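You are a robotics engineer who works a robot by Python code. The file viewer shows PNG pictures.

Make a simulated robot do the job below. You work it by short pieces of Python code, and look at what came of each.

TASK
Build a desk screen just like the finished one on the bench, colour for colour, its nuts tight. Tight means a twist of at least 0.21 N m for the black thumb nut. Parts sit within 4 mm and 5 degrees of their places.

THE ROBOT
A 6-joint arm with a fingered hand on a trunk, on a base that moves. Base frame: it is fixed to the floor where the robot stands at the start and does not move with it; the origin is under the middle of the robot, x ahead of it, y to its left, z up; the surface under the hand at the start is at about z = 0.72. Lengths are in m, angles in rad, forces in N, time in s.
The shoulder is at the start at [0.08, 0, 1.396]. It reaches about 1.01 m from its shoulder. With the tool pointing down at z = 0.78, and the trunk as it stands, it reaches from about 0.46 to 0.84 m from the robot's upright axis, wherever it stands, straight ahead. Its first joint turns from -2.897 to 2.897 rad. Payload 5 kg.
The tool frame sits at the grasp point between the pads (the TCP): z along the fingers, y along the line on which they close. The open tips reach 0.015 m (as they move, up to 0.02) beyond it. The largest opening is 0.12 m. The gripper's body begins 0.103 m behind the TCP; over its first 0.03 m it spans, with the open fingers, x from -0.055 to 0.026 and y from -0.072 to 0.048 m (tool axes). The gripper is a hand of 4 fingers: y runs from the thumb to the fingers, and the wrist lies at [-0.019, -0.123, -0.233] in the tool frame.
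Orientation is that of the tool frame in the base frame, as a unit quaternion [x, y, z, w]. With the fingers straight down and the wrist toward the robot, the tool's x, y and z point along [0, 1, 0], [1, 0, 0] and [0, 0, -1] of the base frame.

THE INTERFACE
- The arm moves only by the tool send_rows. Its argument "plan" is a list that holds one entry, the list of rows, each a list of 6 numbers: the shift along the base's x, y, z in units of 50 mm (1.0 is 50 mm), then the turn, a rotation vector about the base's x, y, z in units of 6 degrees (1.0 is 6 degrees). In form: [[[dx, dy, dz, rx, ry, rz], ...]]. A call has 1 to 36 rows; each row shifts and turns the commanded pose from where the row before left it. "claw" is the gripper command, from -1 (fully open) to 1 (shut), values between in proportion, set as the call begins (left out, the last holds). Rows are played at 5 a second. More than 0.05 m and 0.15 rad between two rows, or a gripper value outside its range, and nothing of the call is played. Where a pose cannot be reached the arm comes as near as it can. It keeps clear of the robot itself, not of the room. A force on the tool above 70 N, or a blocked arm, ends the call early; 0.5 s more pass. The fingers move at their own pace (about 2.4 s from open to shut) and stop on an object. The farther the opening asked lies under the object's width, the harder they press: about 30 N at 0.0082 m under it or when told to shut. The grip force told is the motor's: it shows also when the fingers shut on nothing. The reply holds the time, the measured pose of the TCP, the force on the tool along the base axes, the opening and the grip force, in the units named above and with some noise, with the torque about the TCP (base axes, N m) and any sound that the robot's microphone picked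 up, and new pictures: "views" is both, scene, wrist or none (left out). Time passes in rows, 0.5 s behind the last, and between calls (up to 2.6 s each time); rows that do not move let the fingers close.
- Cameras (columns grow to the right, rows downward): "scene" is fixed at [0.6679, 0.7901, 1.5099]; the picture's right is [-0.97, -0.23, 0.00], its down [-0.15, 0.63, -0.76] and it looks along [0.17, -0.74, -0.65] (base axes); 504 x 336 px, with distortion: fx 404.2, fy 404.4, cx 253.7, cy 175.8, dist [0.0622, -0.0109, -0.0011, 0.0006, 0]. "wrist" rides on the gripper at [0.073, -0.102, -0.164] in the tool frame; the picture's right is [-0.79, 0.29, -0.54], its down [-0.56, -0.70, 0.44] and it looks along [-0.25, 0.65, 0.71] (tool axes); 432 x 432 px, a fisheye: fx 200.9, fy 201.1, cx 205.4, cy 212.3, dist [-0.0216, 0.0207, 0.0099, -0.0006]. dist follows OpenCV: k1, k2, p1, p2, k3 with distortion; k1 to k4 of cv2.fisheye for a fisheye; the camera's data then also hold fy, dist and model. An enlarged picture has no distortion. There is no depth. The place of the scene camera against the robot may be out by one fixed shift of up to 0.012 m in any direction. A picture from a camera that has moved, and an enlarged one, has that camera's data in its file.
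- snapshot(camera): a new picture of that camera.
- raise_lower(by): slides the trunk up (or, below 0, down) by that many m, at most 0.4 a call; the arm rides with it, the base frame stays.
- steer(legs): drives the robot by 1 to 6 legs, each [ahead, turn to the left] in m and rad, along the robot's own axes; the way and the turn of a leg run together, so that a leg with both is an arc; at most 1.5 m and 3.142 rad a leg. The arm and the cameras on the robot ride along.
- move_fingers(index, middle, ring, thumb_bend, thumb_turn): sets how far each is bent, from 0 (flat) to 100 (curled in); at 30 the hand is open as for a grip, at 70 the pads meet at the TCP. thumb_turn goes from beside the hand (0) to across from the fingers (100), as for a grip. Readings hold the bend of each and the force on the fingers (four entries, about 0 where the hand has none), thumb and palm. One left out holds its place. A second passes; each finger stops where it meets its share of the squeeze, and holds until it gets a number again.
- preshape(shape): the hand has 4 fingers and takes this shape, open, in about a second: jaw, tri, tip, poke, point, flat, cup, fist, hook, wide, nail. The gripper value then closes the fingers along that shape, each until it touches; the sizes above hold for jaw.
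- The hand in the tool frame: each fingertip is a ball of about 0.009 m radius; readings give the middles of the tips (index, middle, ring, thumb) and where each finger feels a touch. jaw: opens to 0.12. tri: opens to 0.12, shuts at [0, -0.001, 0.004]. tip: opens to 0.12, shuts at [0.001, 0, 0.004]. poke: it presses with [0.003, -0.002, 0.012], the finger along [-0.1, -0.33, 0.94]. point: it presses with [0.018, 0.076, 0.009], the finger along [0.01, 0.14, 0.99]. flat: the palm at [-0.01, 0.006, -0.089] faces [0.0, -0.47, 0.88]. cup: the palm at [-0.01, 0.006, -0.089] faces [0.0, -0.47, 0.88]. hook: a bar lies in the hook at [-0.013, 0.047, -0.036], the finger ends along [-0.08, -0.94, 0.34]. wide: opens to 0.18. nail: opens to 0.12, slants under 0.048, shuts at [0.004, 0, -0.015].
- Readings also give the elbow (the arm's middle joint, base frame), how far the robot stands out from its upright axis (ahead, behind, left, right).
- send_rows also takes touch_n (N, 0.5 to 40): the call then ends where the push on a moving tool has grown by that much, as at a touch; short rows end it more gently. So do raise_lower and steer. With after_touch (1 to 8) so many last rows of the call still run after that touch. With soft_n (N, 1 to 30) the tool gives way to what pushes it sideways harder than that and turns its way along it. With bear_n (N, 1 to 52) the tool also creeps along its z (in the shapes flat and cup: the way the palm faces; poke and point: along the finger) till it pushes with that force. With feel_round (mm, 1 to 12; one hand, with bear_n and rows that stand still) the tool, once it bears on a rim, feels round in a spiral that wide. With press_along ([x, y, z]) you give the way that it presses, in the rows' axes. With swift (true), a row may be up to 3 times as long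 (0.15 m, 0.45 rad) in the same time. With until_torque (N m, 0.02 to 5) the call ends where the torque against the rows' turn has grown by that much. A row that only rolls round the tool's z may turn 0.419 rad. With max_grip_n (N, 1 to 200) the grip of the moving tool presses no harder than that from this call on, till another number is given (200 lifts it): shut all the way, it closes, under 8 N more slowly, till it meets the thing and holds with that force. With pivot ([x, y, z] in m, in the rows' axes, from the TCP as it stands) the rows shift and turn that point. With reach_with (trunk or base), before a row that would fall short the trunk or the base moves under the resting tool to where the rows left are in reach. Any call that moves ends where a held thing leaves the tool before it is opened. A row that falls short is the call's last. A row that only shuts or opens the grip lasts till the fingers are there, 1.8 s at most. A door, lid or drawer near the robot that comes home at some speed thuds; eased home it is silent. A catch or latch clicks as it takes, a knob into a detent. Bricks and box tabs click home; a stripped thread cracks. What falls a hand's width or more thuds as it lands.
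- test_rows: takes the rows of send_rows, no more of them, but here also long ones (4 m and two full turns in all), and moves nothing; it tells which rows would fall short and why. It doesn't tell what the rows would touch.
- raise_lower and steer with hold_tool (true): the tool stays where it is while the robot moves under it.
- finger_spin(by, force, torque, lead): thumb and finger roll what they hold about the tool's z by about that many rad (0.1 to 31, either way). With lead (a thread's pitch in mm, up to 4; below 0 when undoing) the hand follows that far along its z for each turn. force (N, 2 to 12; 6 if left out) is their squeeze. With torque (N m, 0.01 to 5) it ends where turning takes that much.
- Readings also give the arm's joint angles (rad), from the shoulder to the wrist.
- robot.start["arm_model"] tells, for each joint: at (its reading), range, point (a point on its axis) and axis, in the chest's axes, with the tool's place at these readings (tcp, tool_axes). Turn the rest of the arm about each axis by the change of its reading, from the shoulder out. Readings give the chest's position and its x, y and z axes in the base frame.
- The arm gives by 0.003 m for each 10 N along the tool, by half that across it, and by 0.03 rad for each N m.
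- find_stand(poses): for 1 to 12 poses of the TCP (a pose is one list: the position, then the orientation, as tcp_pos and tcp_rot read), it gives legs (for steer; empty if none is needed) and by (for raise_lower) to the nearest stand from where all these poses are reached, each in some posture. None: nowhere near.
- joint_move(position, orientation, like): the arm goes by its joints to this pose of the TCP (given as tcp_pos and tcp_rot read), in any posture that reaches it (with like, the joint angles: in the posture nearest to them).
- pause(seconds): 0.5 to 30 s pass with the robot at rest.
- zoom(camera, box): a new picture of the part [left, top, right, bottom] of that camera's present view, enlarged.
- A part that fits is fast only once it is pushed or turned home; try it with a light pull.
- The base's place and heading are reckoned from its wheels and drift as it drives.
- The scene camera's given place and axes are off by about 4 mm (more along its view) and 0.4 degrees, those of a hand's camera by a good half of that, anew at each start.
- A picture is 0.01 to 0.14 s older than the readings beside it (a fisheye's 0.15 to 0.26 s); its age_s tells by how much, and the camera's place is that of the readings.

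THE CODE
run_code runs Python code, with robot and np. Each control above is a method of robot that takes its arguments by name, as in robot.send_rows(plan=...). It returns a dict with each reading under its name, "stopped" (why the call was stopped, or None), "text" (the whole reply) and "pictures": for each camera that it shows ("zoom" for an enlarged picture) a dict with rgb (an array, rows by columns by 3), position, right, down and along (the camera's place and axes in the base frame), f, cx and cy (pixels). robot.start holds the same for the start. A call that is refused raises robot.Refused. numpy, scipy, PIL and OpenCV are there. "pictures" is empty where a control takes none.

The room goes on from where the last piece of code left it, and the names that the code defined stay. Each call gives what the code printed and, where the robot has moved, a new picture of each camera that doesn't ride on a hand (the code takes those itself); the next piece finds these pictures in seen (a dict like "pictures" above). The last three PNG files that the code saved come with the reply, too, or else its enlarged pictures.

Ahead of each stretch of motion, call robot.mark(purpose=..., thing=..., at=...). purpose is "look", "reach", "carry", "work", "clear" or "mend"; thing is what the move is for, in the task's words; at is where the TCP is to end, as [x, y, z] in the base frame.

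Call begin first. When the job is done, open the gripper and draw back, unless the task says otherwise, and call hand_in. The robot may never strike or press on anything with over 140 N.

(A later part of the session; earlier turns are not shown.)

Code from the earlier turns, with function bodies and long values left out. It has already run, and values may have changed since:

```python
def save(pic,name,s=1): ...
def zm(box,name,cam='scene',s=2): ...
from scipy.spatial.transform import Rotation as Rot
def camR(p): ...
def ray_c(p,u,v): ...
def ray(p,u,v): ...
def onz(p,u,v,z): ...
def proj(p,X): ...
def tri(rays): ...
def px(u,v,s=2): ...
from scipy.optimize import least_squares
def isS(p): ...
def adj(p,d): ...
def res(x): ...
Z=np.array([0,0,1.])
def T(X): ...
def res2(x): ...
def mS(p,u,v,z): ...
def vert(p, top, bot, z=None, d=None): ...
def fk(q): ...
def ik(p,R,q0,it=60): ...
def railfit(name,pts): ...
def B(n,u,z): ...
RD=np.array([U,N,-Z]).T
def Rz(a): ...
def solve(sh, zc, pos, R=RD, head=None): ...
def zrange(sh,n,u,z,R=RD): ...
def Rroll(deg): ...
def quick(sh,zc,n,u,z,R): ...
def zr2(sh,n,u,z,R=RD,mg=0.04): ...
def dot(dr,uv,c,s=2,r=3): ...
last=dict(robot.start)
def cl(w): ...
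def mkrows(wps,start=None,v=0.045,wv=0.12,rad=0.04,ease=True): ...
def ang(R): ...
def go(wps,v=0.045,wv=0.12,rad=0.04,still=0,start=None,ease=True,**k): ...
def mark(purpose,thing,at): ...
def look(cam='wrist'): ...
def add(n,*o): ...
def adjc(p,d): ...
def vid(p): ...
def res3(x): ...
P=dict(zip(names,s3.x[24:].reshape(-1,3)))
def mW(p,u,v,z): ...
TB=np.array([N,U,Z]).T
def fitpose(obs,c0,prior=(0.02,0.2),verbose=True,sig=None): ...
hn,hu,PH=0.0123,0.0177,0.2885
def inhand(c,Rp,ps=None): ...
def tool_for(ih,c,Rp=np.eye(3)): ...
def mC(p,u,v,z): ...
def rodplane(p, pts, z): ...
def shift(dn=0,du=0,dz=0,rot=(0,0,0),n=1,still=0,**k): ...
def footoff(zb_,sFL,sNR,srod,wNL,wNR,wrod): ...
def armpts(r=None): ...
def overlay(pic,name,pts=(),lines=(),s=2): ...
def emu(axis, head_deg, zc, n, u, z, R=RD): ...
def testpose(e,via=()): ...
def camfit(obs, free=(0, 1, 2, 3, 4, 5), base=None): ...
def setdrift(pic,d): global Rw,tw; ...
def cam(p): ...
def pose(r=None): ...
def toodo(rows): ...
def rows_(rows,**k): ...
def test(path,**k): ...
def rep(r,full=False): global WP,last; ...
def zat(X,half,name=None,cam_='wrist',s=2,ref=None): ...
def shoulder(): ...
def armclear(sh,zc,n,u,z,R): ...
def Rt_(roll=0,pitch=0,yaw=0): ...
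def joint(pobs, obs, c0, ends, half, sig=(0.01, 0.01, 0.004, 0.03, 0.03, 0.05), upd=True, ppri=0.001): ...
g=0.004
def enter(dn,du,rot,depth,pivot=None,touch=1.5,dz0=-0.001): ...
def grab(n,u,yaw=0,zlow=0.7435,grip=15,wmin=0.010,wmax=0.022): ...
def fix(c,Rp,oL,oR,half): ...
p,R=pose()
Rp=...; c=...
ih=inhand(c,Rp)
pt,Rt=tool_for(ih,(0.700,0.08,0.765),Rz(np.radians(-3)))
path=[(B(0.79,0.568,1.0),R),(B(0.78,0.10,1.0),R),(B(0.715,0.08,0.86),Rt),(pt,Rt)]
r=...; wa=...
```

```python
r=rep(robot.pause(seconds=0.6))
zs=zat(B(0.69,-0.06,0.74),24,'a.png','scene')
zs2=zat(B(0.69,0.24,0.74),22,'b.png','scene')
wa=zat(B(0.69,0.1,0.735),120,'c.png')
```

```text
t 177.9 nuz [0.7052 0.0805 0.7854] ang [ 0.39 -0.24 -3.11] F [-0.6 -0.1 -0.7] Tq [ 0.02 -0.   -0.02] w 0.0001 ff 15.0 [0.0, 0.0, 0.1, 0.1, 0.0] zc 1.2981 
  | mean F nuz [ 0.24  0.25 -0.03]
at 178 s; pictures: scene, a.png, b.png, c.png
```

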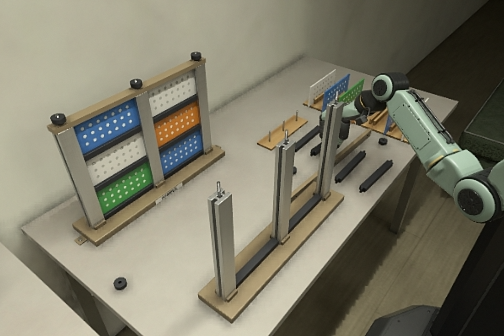

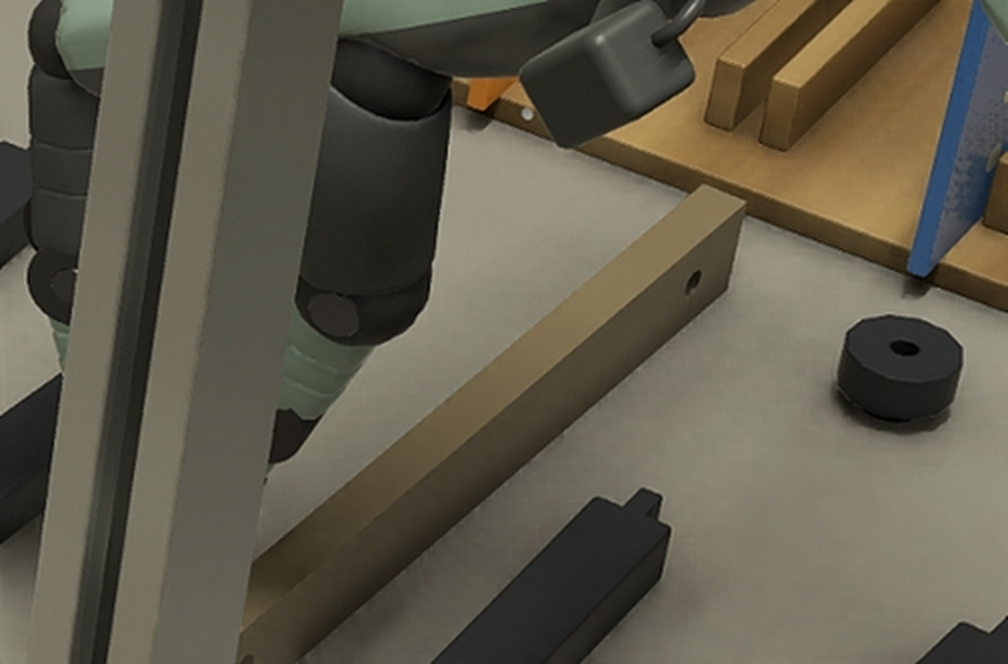

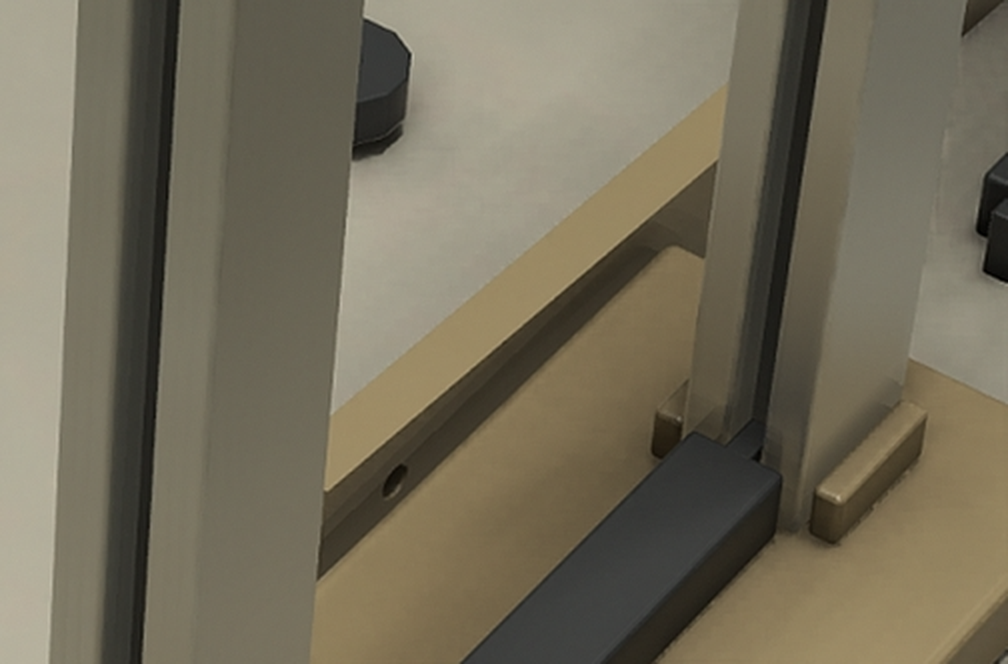

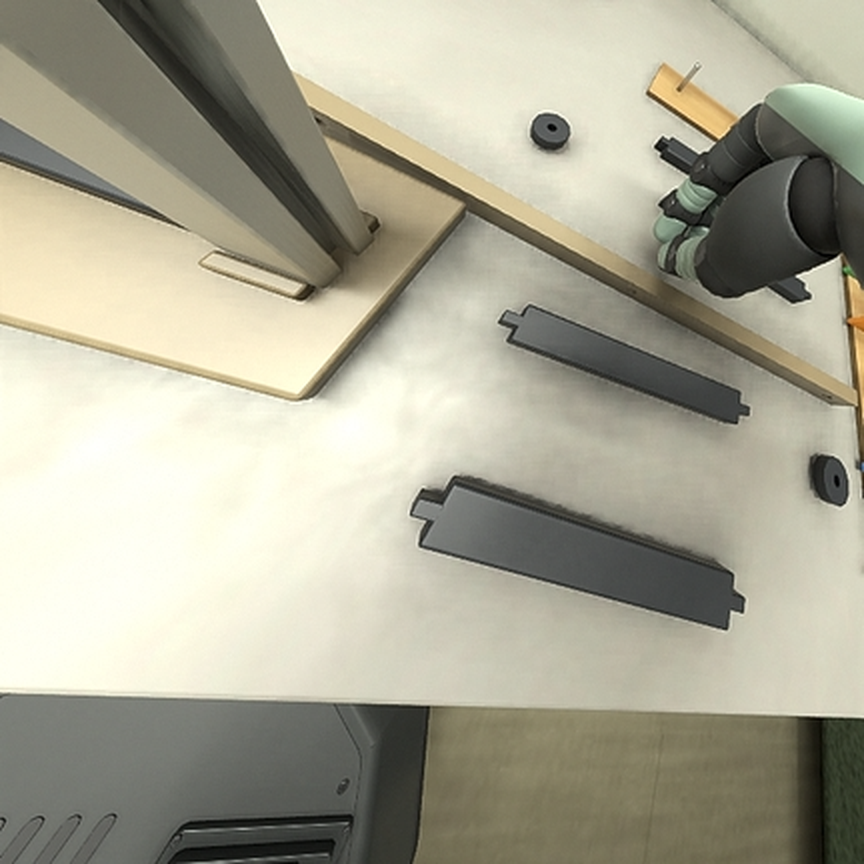

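```python
print([mC(zs,u,v,0.747) for u,v in [(703,183),(746,202)]],mC(zs,728,290,0.721),mC(zs,693,282,0.734),mC(zs2,394,481,0.734),mC(zs2,324,492,0.747),mC(zs2,717,160,0.747),mC(zs,905,348,0.7372))
for shB in [(0.14,-0.02),(0.16,-0.02),(0.12,-0.05)]:
    print(shB,{k:zr2(shB,*v) for k,v in dict(pw2=(0.931,-0.24,0.79),pb2=(0.871,-0.24,0.79),pg=(0.811,-0.24,0.79),po=(0.751,-0.24,0.79),pb1=(0.631,-0.24,0.79),pw1=(0.571,-0.24,0.79),R1=(0.822,0.03,0.737),R2=(0.757,0,0.737),R3=(0.637,0.07,0.737),R4=(0.557,0.06,0.737),
      Rhi=(0.634,0.35,1.135),Lhi=(0.634,0.55,1.135),Rlo=(0.634,0.35,0.82),Llo=(0.634,0.55,0.82),via=(0.6,0.15,1.135)).items()})
```

```text
[array([ 0.6807, -0.1412,  0.747 ]), array([ 0.6687, -0.1401,  0.747 ])] [ 0.6684 -0.1406  0.721 ] [ 0.67   -0.1196  0.734 ] [0.6898 0.2805 0.734 ] [0.6911 0.303  0.747 ] [0.6846 0.1781 0.747 ] [ 0.6164 -0.1211  0.7372]
(0.14, -0.02) {'pw2': (1.0, 1.25), 'pb2': (1.0, 1.38), 'pg': (1.0, 1.46), 'po': (1.0, 1.53), 'pb1': (1.11, 1.55), 'pw1': (1.15, 1.55), 'R1': (1.0, 1.46), 'R2': (1.0, 1.52), 'R3': (1.07, 1.55), 'R4': (1.1, 1.55), 'Rhi': (1.42, 1.55), 'Lhi': (1.03, 1.55), 'Rlo': (1.11, 1.55), 'Llo': (1.0, 1.39), 'via': (1.48, 1.55)}
(0.16, -0.02) {'pw2': (1.0, 1.3), 'pb2': (1.0, 1.41), 'pg': (1.0, 1.49), 'po': (1.03, 1.55), 'pb1': (1.12, 1.55), 'pw1': (1.15, 1.55), 'R1': (1.0, 1.48), 'R2': (1.01, 1.54), 'R3': (1.08, 1.55), 'R4': (1.11, 1.55), 'Rhi': (1.44, 1.55), 'Lhi': (1.01, 1.55), 'Rlo': (1.12, 1.55), 'Llo': (1.0, 1.41), 'via': (1.49, 1.55)}
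(0.12, -0.05) {'pw2': (1.0, 1.21), 'pb2': (1.0, 1.36), 'pg': (1.0, 1.45), 'po': (1.0, 1.52), 'pb1': (1.1, 1.55), 'pw1': (1.14, 1.55), 'R1': (1.0, 1.43), 'R2': (1.0, 1.5), 'R3': (1.06, 1.55), 'R4': (1.1, 1.55), 'Rhi': (1.39, 1.55), 'Lhi': (1.12, 1.55), 'Rlo': (1.07, 1.55), 'Llo': (1.0, 1.3), 'via': (1.47, 1.55)}
at 178 s; pictures: none, as the robot has not moved
```

```python
for name,zc,pt in [('pw1',1.35,(0.571,-0.24,0.79)),('R4',1.3,(0.557,0.06,0.737)),('Llo',1.3,(0.634,0.55,0.82)),('pw2',1.24,(0.931,-0.24,0.79))]:
    e=emu((0.085,-0.066),35,zc,*pt)
    # into the robot's present frame
    hd=last['robot x, y, heading'][2];c_=np.array(last['chest position'])*[1,1,0];Rh=Rz(hd)
    e2=list(Rh@np.array(e[:3])+c_)+list(Rot.from_matrix(Rh@Rot.from_quat(e[3:]).as_matrix()).as_quat())
    print(name,robot.find_stand(poses=[[float(x) for x in e2]])['text'].replace('\n',' '))
mark('reach','green panel',B(0.811,-0.24,0.79))
p,R=pose()
path=[(p+Z*0.05,R),(B(0.76,-0.03,0.90),RD)]
if test(path):
    r=go(path,v=0.035,claw=cl(0.03))
    r=rep(robot.steer(legs=[[-0.173,0],[-0.101,-0.96]],hold_tool=True))
    print(r['robot x, y, heading'],r['joint angles'],r['stands out'])
    r=rep(robot.pause(seconds=0.5))
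    save(WP,'a.png',2)
```

```text
pw1 legs: [] by: 0.0
R4 legs: [] by: 0.0
Llo legs: [[0.15, 0.0]] by: 0.0
pw2 legs: [[0.0, -1.107], [0.1677, 0.0], [0.0, 1.107]] by: 0.0
would fall short: row 6, 7 (row 6: the arm would meet the robot's body; short by 0.01 m and 0.0 rad; the last pose is in reach with the trunk moved by 0.1 m; with reach_with the robot looks for a place from which the rows are in reach)
at 178 s; pictures: scene
```

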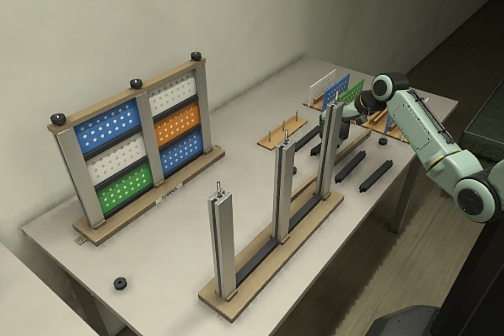

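```python
p,R=pose()
path=[(p+Z*0.04,R),(B(0.76,0.05,0.88),RD)]
if test(path):
    r=go(path,v=0.035,claw=cl(0.03))
    r=rep(robot.steer(legs=[[-0.173,0],[-0.101,-0.96]],hold_tool=True))
    print(r['robot x, y, heading'],r['joint angles'],r['stands out'])
    r=rep(robot.pause(seconds=0.5))
    save(WP,'a.png',2)
```

```text
t 179.5 nuz [0.7575 0.0501 0.8813] ang [ 0.06  0.1  -0.02] F [0.  0.1 0.2] Tq [-0.   -0.01  0.05] w 0.0305 ff 0.1 [0.0, 0.0, 0.0, 0.1, 0.1] zc 1.2981 
t 191.7 nuz [0.7569 0.0539 0.8804] ang [0.22 0.13 0.23] F [0.7 1.  0. ] Tq [-0.03 -0.03 -0.02] w 0.0305 ff 0.1 [0.0, 0.0, 0.0, 0.1, 0.0] zc 1.2985 
[0.0473, -0.0864, 0.167] [0.503, 0.4, 0.0, 1.822, -0.063, -1.583, 0.086] [0.678, 0.296, 0.338, 0.359]
t 192.2 nuz [0.7571 0.0541 0.8803] ang [0.22 0.13 0.23] F [ 0.8 -0.3  0.5] Tq [0.03 0.   0.02] w 0.0305 ff 0.0 [0.0, 0.1, 0.0, 0.1, 0.1] zc 1.2985 
  | mean F nuz [ 0.13 -0.21  0.23]
at 192 s; pictures: scene, a.png
```

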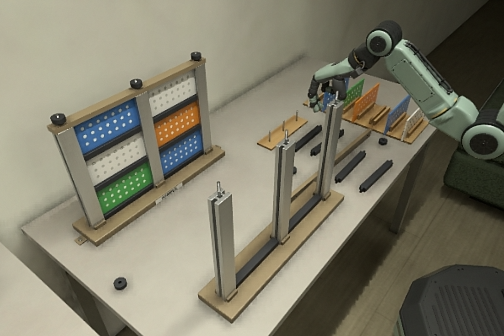

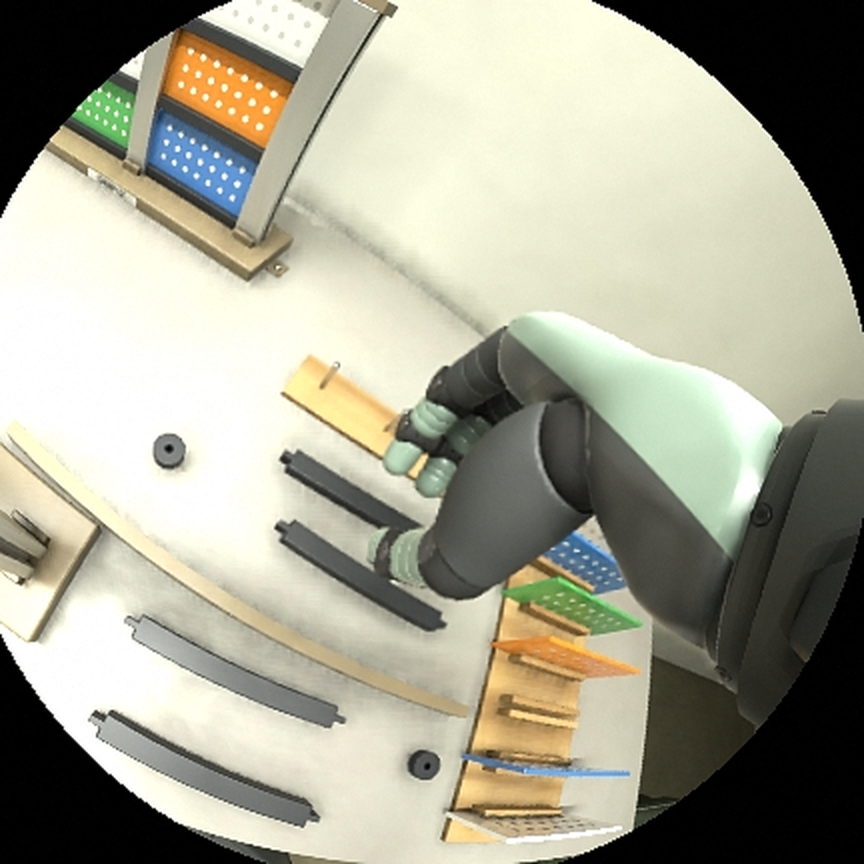

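```python
la=zat(B(1.028,0.39,0.87),48,'a.png')
lb=zat(B(0.80,0.13,0.737),50,'b.png')
lc=zat(B(0.70,-0.20,0.78),60,'c.png')
```

```text
at 192 s; pictures: a.png, b.png, c.png
```

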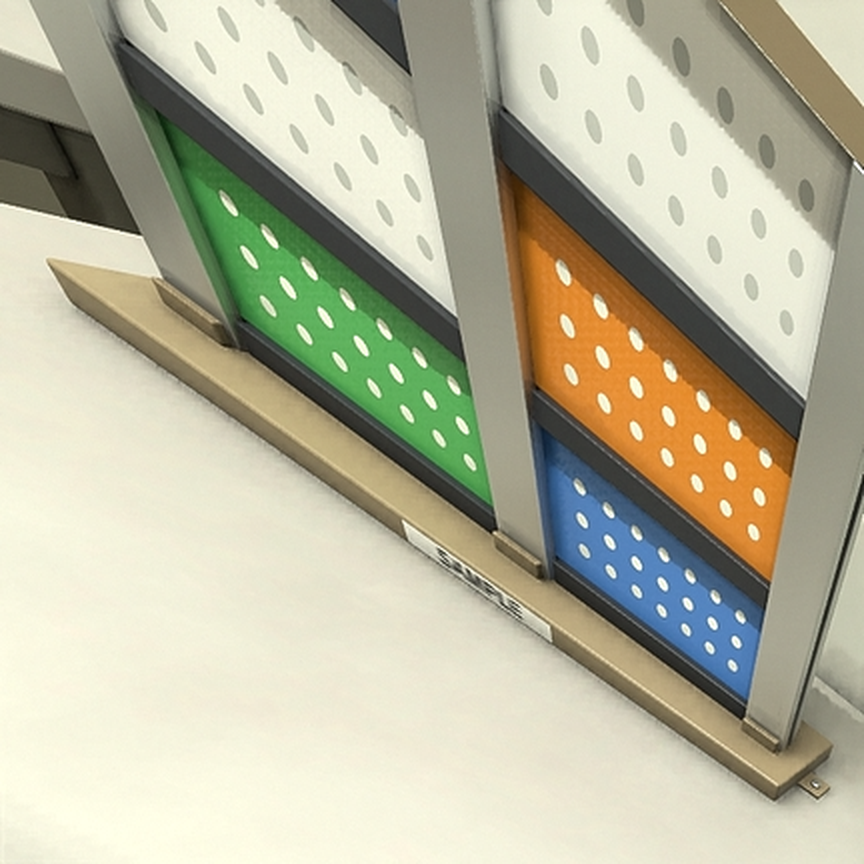

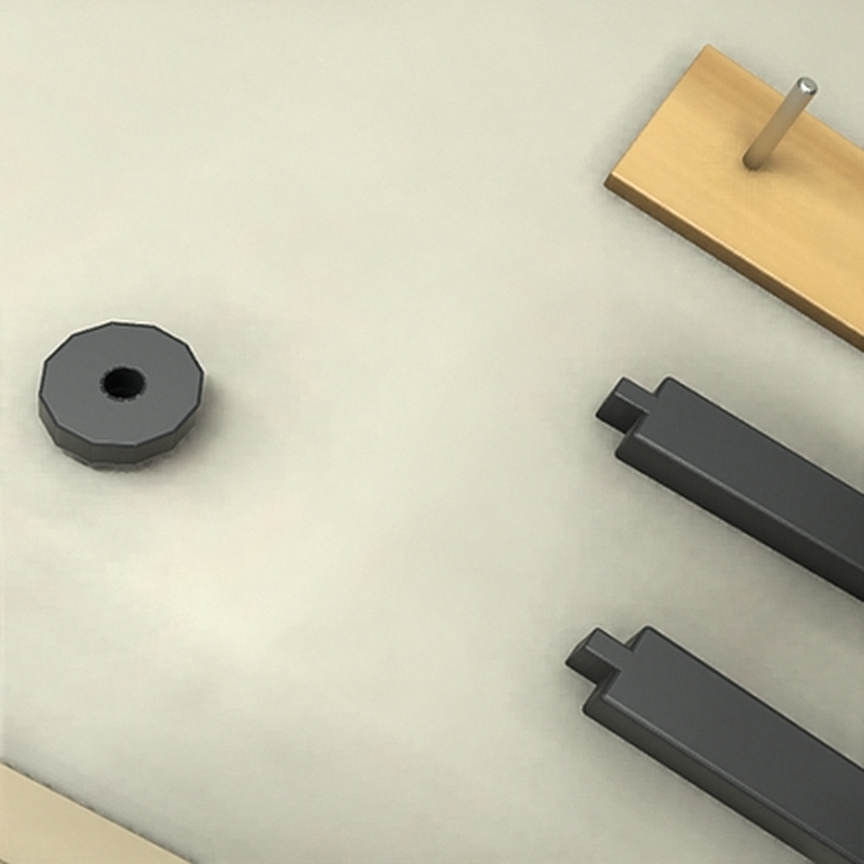

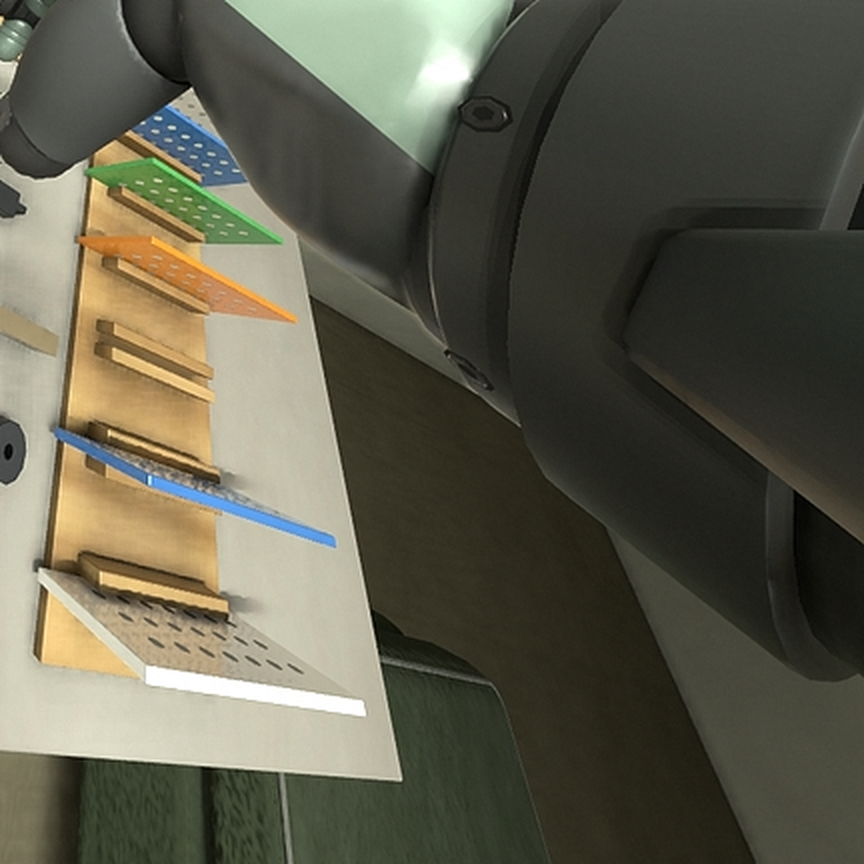

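```python
dzs=P['d9'][2]-P['d2'][2]
LO=[(P['d6'],la,548,81),(P['d7'],la,807,196),(P['d8'],la,787,323),(P['d9'],la,268,306),(P['d10'],la,471,462),(P['d6']+Z*dzs,la,585,550),(P['d8']+Z*dzs,la,732,665),
    (P['nutB'],lb,123,382),(B(0.9107,0.107,0.7294),lb,752,161),(P['nutC'],lc,8,451),(P['pw1L'],lc,146,675),(P['pw1R'],lc,365,708),(P['pb1L'],lc,150,480),(P['pb1R'],lc,335,542),(P['poR'],lc,296,319),(P['pgR'],lc,282,242),(P['poL'],lc,153,238)]
d6=camfit(LO);d3=camfit(LO,(0,1,5))
setdrift(la,[(d6[0]+d3[0])/2,(d6[1]+d3[1])/2,d6[2]/2,0,0,d3[5]])
print('shoulder',shoulder(),T(pose()[0]),ang(pose()[1]));sh=shoulder()[:2]
for n in ['pw1L','pw1R','pb1L','pb1R','poL','poR','pgL','pgR','pb2R','pw2R']: print(n,T(P[n]))
print('R1',mC(lb,668,376,0.737),mC(lb,630,430,0.737),mC(lb,864,495,0.737),'R2',mC(lb,648,625,0.737),mC(lb,600,694,0.737),mC(lb,864,772,0.737))
```

```text
shift [ 0.0012 -0.0007  0.0006] turn deg [0.07 0.02 0.08] rms px 0.42
shift [ 0.0011 -0.0001  0.    ] turn deg [0.   0.   0.09] rms px 0.6
shoulder [ 0.1466 -0.0182  1.2988] [0.7562 0.0469 0.8799] [ 0.22    0.1314 -0.7288]
pw1L [ 0.5714 -0.1628  0.8093]
pw1R [ 0.5716 -0.3407  0.8093]
pb1L [ 0.6316 -0.1635  0.8093]
pb1R [ 0.6312 -0.3403  0.8093]
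poL [ 0.7507 -0.1629  0.8093]
poR [ 0.751  -0.3407  0.8092]
pgL [ 0.8106 -0.1631  0.8092]
pgR [ 0.8109 -0.3401  0.8092]
pb2R [ 0.8707 -0.34    0.8092]
pw2R [ 0.9309 -0.3405  0.8092]
R1 [0.8314 0.0952 0.737 ] [0.8133 0.0961 0.737 ] [0.8316 0.0358 0.737 ] R2 [0.7735 0.0696 0.737 ] [0.7549 0.0716 0.737 ] [0.7676 0.0074 0.737 ]
at 192 s; pictures: none, as the robot has not moved
```

```python
Rp0=Rt_(0,-2,0)
def topanel(n,via=()):
    path=list(via)+[(B(n,-0.244,0.875),Rp0),(B(n,-0.244,0.838),Rp0)]
    if not test(path): return False
    go(path,v=0.04,rad=0.04,claw=cl(0.022),still=3);return True
if topanel(0.811):
    wa=zat(B(0.811,-0.22,0.80),90,'a.png')
```

```text
t 195.6 nuz [ 0.8112 -0.2461  0.8377] ang [-0.19 -1.78 -0.06] F [-0.6 -0.1  0.1] Tq [ 0.02 -0.01 -0.02] w 0.0207 ff 0.1 [0.1, 0.0, 0.0, 0.0, 0.1] zc 1.2985 
  | mean F nuz [ 0.35  0.04 -0.12]
at 196 s; pictures: scene, a.png
```

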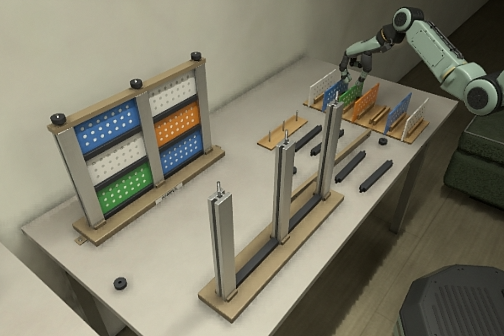

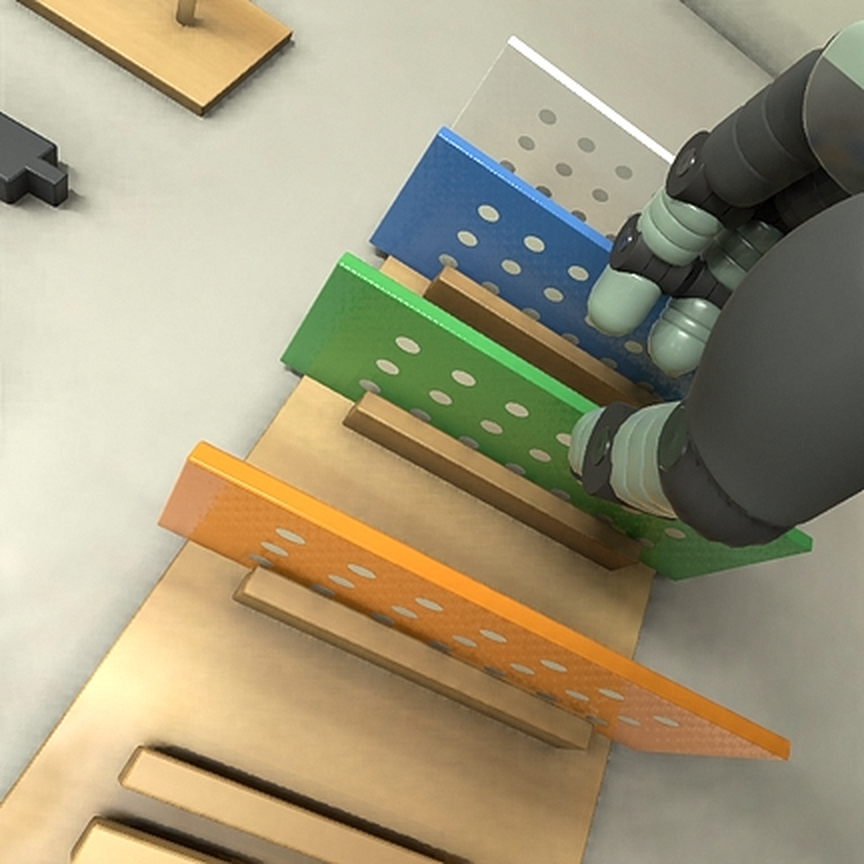

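```python
print(mC(wa,343,257,0.8092),mC(wa,812,545,0.8092),mC(wa,196,449,0.8092),mC(wa,789,750,0.8092))
def takepanel(n,u,thing,dest):
    p,R=pose();t=T(p)
    shift(n-t[0],u-t[1],-0.012,n=1) if False else None
    d=B(n-t[0],u-t[1],0)/0.05;dz=(0.792-t[2])/0.05
    r=rows_([[d[0],d[1],dz*0.15,0,0,0]]+[[0,0,dz*0.35,0,0,0]]*2+[[0,0,dz*0.15,0,0,0]])
    r=rows_([[0]*6]*2,claw=1,max_grip_n=12);print(r['fingertips'])
    if sum(r['finger forces'][:2])>4:
        mark('carry',thing,dest)
        r=shift(0,0,0.04,n=3);return True
a,b=mC(wa,343,257,0.8092),mC(wa,812,545,0.8092)
if takepanel((a[0]+b[0])/2+0.001,a[1]-0.089+0.008,'green panel',B(0.634,0.545,0.82)):
    r=rep(robot.raise_lower(by=0.25))
    r=rep(robot.pause(seconds=0.5))
    wa=zat(pose()[0]-Z*0.02,110,'a.png')
    zs=zat(pose()[0]-Z*0.03,30,'b.png','scene')
```

```text
[ 0.8095 -0.1633  0.8092] [ 0.8093 -0.3411  0.8092] [ 0.7501 -0.1635  0.8092] [ 0.7501 -0.341   0.8092]
t 196.7 nuz [ 0.8083 -0.2432  0.7919] ang [-0.22 -1.63  0.1 ] F [ 0.1 -0.4 -0.2] Tq [0.   0.   0.01] w 0.0207 ff 0.1 [0.1, 0.0, 0.1, 0.0, 0.1] zc 1.2985 
t 198.2 nuz [ 0.8089 -0.2443  0.7924] ang [-0.19 -1.78 -0.06] F [-0.1  0.6  2.2] Tq [ 0.08 -0.01 -0.02] w 0.0 ff 12.0 [8.3, 4.1, 0.0, 0.1, 12.1] zc 1.2985 
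  | mean F nuz [0.27 0.1  0.39]
  | touch: [[0.0108, 0.0029, 0.0053], [-0.0112, 0.0024, 0.0047], -, [-0.0004, -0.0025, 0.0042]]
[[0.0114, 0.0098, 0.0053], [-0.0122, 0.0102, 0.0055], [-0.0324, -0.0079, -0.0689], [0.0002, -0.0084, 0.0037]]
t 199.2 nuz [ 0.8092 -0.2445  0.8318] ang [-0.25 -1.88 -0.06] F [0.6 0.4 0. ] Tq [ 0.   -0.01 -0.02] w 0.0 ff 11.8 [7.1, 5.8, 0.0, 0.0, 12.7] zc 1.2985 
  | touch: [[0.0117, 0.0034, 0.0053], [-0.0119, 0.0044, 0.0042], -, [0.0001, -0.0023, 0.0039]]
t 203.0 nuz [ 0.8075 -0.2435  1.0818] ang [-0.19 -1.78 -0.06] F [ 0.   0.2 -1. ] Tq [-0.01  0.05  0.04] w 0.0 ff 11.9 [7.1, 5.3, 0.0, 0.0, 12.4] zc 1.5474 
  | touch: [[0.011, 0.0018, 0.0048], [-0.0111, 0.0042, 0.0045], -, [0.0002, -0.0017, 0.004]]
t 203.5 nuz [ 0.8075 -0.2436  1.0823] ang [-0.19 -1.78 -0.06] F [-0.5  0.9 -1.2] Tq [ 0.02 -0.    0.  ] w 0.0 ff 11.8 [7.2, 5.4, 0.0, 0.0, 12.3] zc 1.5474 
  | mean F nuz [ 0.15  0.05 -0.95]
  | touch: [[0.0112, 0.0027, 0.0053], [-0.0108, 0.004, 0.0034], -, [0.0, -0.0017, 0.0043]]
at 203 s; pictures: scene, a.png, b.png
```

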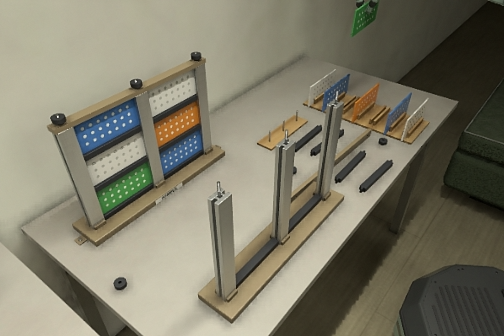

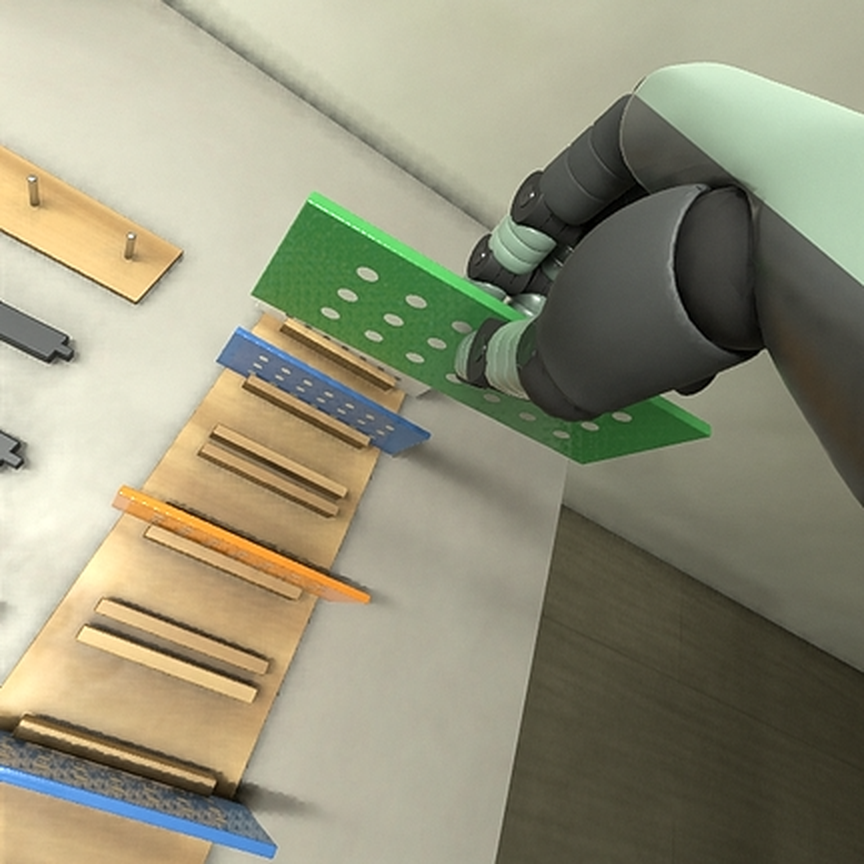

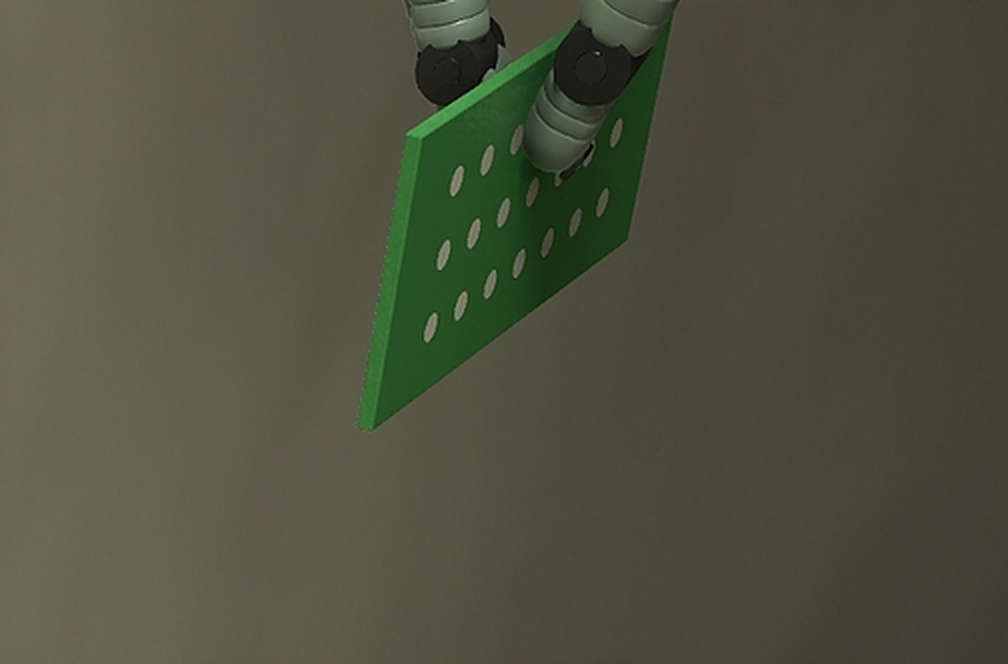

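```python
def fit2(obs,c0,sig=(0.01,0.01,0.01,0.1,0.1,0.1)):
    C={id(o[1]):cam(o[1]) for o in obs}
    def f(x):
        R=Rot.from_rotvec(x[3:6]).as_matrix();r=[]
        for m,p,u,v in obs:
            c=C[id(p)];X=TB@(c0+x[:3]+R@np.array(m)+(x[6:9] if isS(p) else 0));d=np.linalg.norm(X-c['position'])
            r+=list((proj(c,X)[0]-px(u,v))/max(0.8,0.0003*c['f']/d))
        return np.r_[r,x[:6]/np.array(sig),x[6:9]/0.003]
    s=least_squares(f,np.zeros(9),x_scale=0.001);x=s.x
    print('centre',c0+x[:3],'lean',np.degrees(x[3:6]).round(2),'scene shift',x[6:9],'res',np.abs(s.fun[:-9]).reshape(-1,2).max(1).round(1))
    return c0+x[:3],Rot.from_rotvec(x[3:6]).as_matrix()
pl,pt_,ph=0.089,0.0022,0.080
p,R=pose()
c,Rp=fit2([((-pt_,pl,0),wa,309,199),((pt_,pl,0),wa,315,191),((-pt_,pl,-ph),wa,251,294),((-pt_,-pl,-ph),wa,583,463),((-pt_,-pl,0),wa,711,436),((-pt_,0.06,-0.02),wa,367,274),((-pt_,0.06,-0.06),wa,330,313),((-pt_,-0.06,-0.02),wa,622,417),((-pt_,-0.06,-0.06),wa,561,435),
 ((pt_,pl,0),zs,405,133),((-pt_,pl,0),zs,421,139),((pt_,pl,-ph),zs,357,427),((-pt_,pl,-ph),zs,372,432),((-pt_,-pl,-ph),zs,628,238),((-pt_,0.06,-0.02),zs,457,181),((-pt_,0.06,-0.06),zs,431,327),((-pt_,-0.06,-0.06),zs,602,203)],T(p)+[0,-0.008,0.017])
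ih=inhand(c,Rp)
def tobay(u,ztop,via):
    pt,Rt=tool_for(ih,(0.6338,u,ztop));print(T(pt),ang(Rt))
    hi=max(T(pt)[2]+0.036,0)
    path=[(B(v[0],v[1],hi),Rt) for v in via]+[(pt+Z*0.036,Rt),(pt,Rt)]
    if not test(path,rad=0.04,v=0.04): return False
    go(path,rad=0.04,v=0.04,still=3);return True
if tobay(0.5362,1.117,[(0.76,0.1)]):
    wa=zat(B(0.6335,0.625,1.045),28,'a.png')
    wb=zat(B(0.6335,0.455,1.04),22,'b.png')
    zs2=zat(B(0.6335,0.58,1.06),48,'c.png','scene')
```

```text
centre [ 0.8089 -0.2525  1.0985] lean [-0.5  -0.85  2.97] scene shift [ 0.0017 -0.0013 -0.0006] res [0.9 0.2 1.1 1.2 0.2 0.9 0.5 0.6 0.6 1.1 1.5 0.9 0.2 1.2 1.3 1.2 1.3]
[0.6327 0.5452 1.1008] [ 0.2683 -0.9286 -3.0382]
t 208.9 nuz [0.634  0.5456 1.1006] ang [ 0.46 -0.98 -2.99] F [ 0.3 -0.3 -0.9] Tq [ 0.01  0.04 -0.02] w 0.0 ff 11.7 [7.3, 4.4, 0.0, 0.1, 11.7] zc 1.5481 
  | mean F nuz [ 0.22  0.33 -1.14]
  | touch: [[0.011, 0.0017, 0.0052], [-0.0119, 0.0038, 0.0046], -, [0.0005, -0.0015, 0.0041]]
at 209 s; pictures: scene, a.png, b.png, c.png
```

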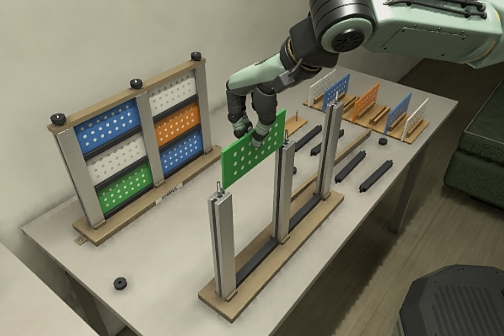

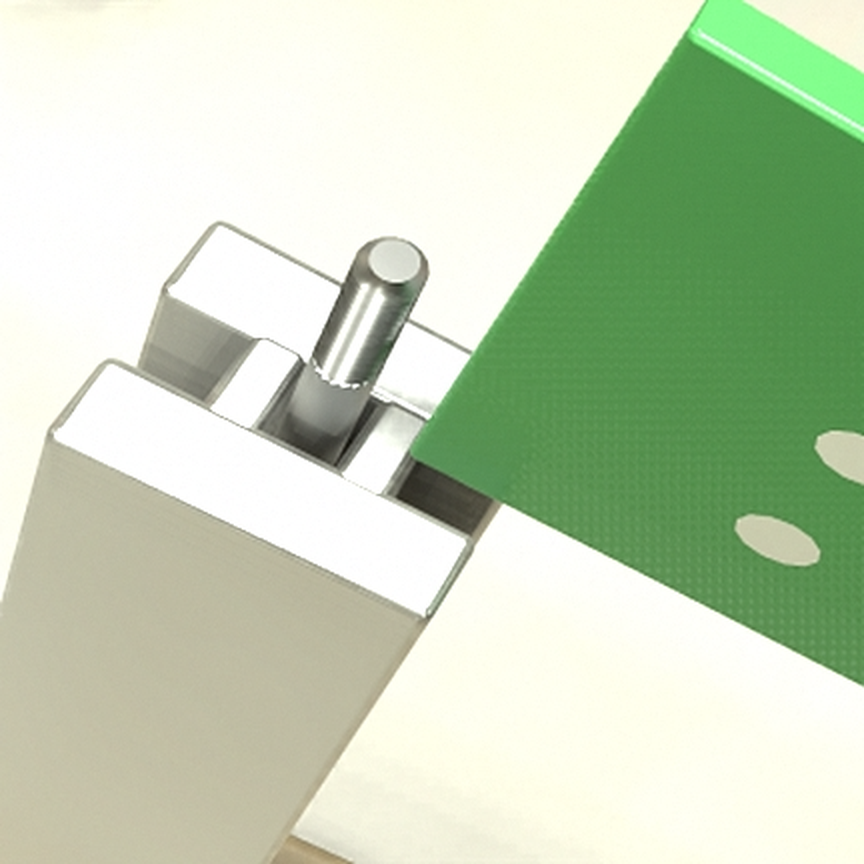

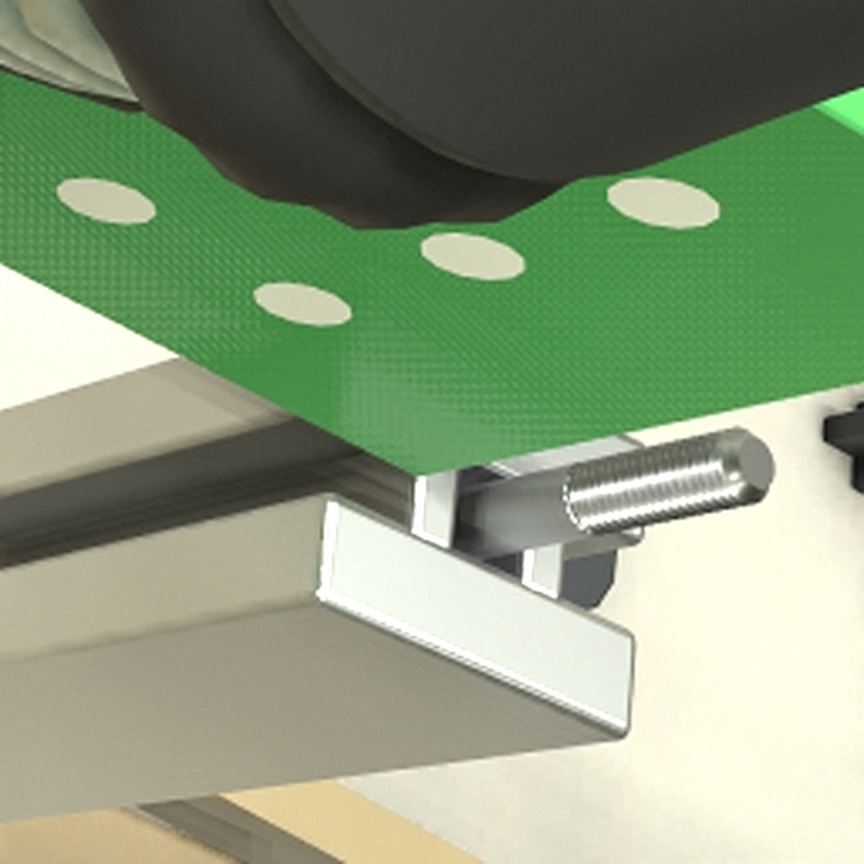

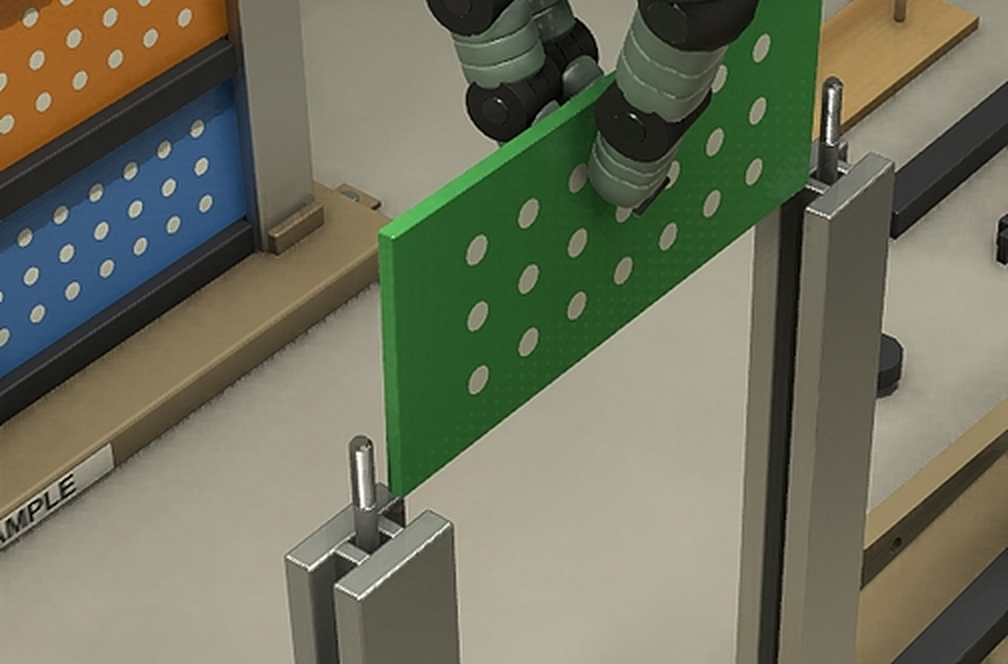

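```python
pobs=[(1,(hn,hu),wa,219,220),(1,(g,hu),wa,161,289),(1,(-g,hu),wa,109,357),(1,(-hn,hu),wa,47,435),(1,(-hn,-hu),wa,429,621),(1,(-g,-hu),wa,475,540),
 (2,(-g,hu),wb,328,492),(2,(-hn,hu),wb,317,598),(2,(-hn,-hu),wb,628,739),(2,(-g,-hu),wb,636,635),
 (1,(hn,hu),zs2,285,556),(1,(-hn,hu),zs2,356,599),(1,(-hn,-hu),zs2,453,524),(1,(-g,-hu),zs2,428,510),(2,(-g,hu),zs2,806,208),(2,(-hn,hu),zs2,829,220),(2,(-hn,-hu),zs2,894,162)]
obs=[((-pt_,pl,-ph),wa,410,455),((-pt_,pl,0),wa,690,35),((-pt_,.06,-.06),wa,778,540),((-pt_,-pl,-ph),wb,414,476),((-pt_,-.06,-.06),wb,303,303),((-pt_,-.06,-.04),wb,473,256),((-pt_,-.06,-.02),wb,663,202),((-pt_,-.04,-.06),wb,106,201),
 ((-pt_,pl,0),zs2,391,238),((pt_,pl,0),zs2,378,231),((-pt_,pl,-ph),zs2,402,499),((-pt_,-pl,-ph),zs2,809,186),((-pt_,.06,-.02),zs2,477,249),((-pt_,.06,-.06),zs2,478,379),((-pt_,-.06,-.02),zs2,762,48),((-pt_,-.06,-.06),zs2,754,171)]
p,R=pose();c,Rp,oL,oR,x=joint(pobs,obs,T(p+R@ih[0]),(1,2),ph,sig=(0.01,0.01,0.004,0.05,0.05,0.05))
```

```text
part [0.633  0.5358 1.1167] lean [ 1.6  -0.02  0.55] cam [ 0.0007 -0.      0.0007] [-0.07  0.12  0.02] maxres [1.2 0.3 1.2 0.8 0.1 0.1 0.3 0.4 1.4 0.5 0.2 0.9 1.5 1.1 0.2 0.1 1.  0.5 0.4 1.4 0.7 1.4 0.9 1.  1.1 0.6 0.5 0.8 0.6 0.6 0.6 0.4 0.9]
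{1: (array([0.6337, 0.636 ]), -0.3), 2: (array([0.6335, 0.4367]), 1.6)}
left end off [-0.0014  0.0021  0.0094] right end off [0.0008 0.0014 0.0045]
at 209 s; pictures: none, as the robot has not moved
```

```python
def slide(c,Rp,oL,oR,half,zfinal,extra=(0,0,0),depth=0.03,pic=True):
    k=fix(c,Rp,oL,oR,half);k['rot']=tuple(np.array(k['rot'])+extra)
    z0=pose()[0][2];travel=c[2]-zfinal
    r=enter(depth=depth,**k)
    if r['stopped'] is not None: print('stopped at entry');return False
    left=travel-(z0-pose()[0][2])
    if left>0.03:
        r=rep(robot.raise_lower(by=-float(left-0.012)))
    left=travel-(z0-pose()[0][2])
    r=shift(0,0,-(left+0.006),n=int(np.ceil((left+0.006)/0.0028)),touch_n=2.5)
    print('went',z0-pose()[0][2],'of',travel)
    return True
ok=slide(c,Rp,oL,oR,ph,0.8374,extra=(-0.3,0,0))
wc=zat(pose()[0]-Z*0.02,110,'a.png')
zs=zat(B(0.6335,0.536,0.8),45,'b.png','scene')
```

```text
t 211.6 nuz [0.6337 0.5458 1.0692] ang [-1.51 -1.08 -3.91] F [ 0.4  1.3 -1.5] Tq [0.   0.04 0.01] w 0.0 ff 11.9 [7.4, 4.5, 0.0, 0.1, 11.9] zc 1.5481 
  | touch: [[0.011, 0.0021, 0.0046], [-0.0131, 0.0044, 0.0046], -, [-0.0007, -0.0021, 0.0038]]
t 215.1 nuz [0.634  0.5459 0.834 ] ang [-1.41 -1.14 -3.91] F [ 0.1  0.2 -1.1] Tq [ 0.02 -0.   -0.06] w 0.0 ff 12.1 [8.0, 4.6, 0.1, 0.0, 11.7] zc 1.314 
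  | touch: [[0.0113, 0.002, 0.0051], [-0.0119, 0.0038, 0.0052], -, [0.0001, -0.0018, 0.0033]]
t 217.1 nuz [0.6333 0.5464 0.8206] ang [-1.41 -1.14 -3.91] F [-0.3  0.7  0.8] Tq [ 0.    0.01 -0.04] w 0.0 ff 13.0 [7.7, 4.7, 0.0, 0.0, 12.0] zc 1.314 STOP
  | touch: [[0.0111, 0.003, 0.0044], [-0.0124, 0.0039, 0.0051], -, [0.0006, -0.002, 0.0038]]
  | stopped in row 7: the force on the tool changed by as much as was asked; the commanded pose now lies on the row's line, as far along as the tool got
went 0.28 of 0.2793335156428215
at 217 s; pictures: scene, a.png, b.png
```

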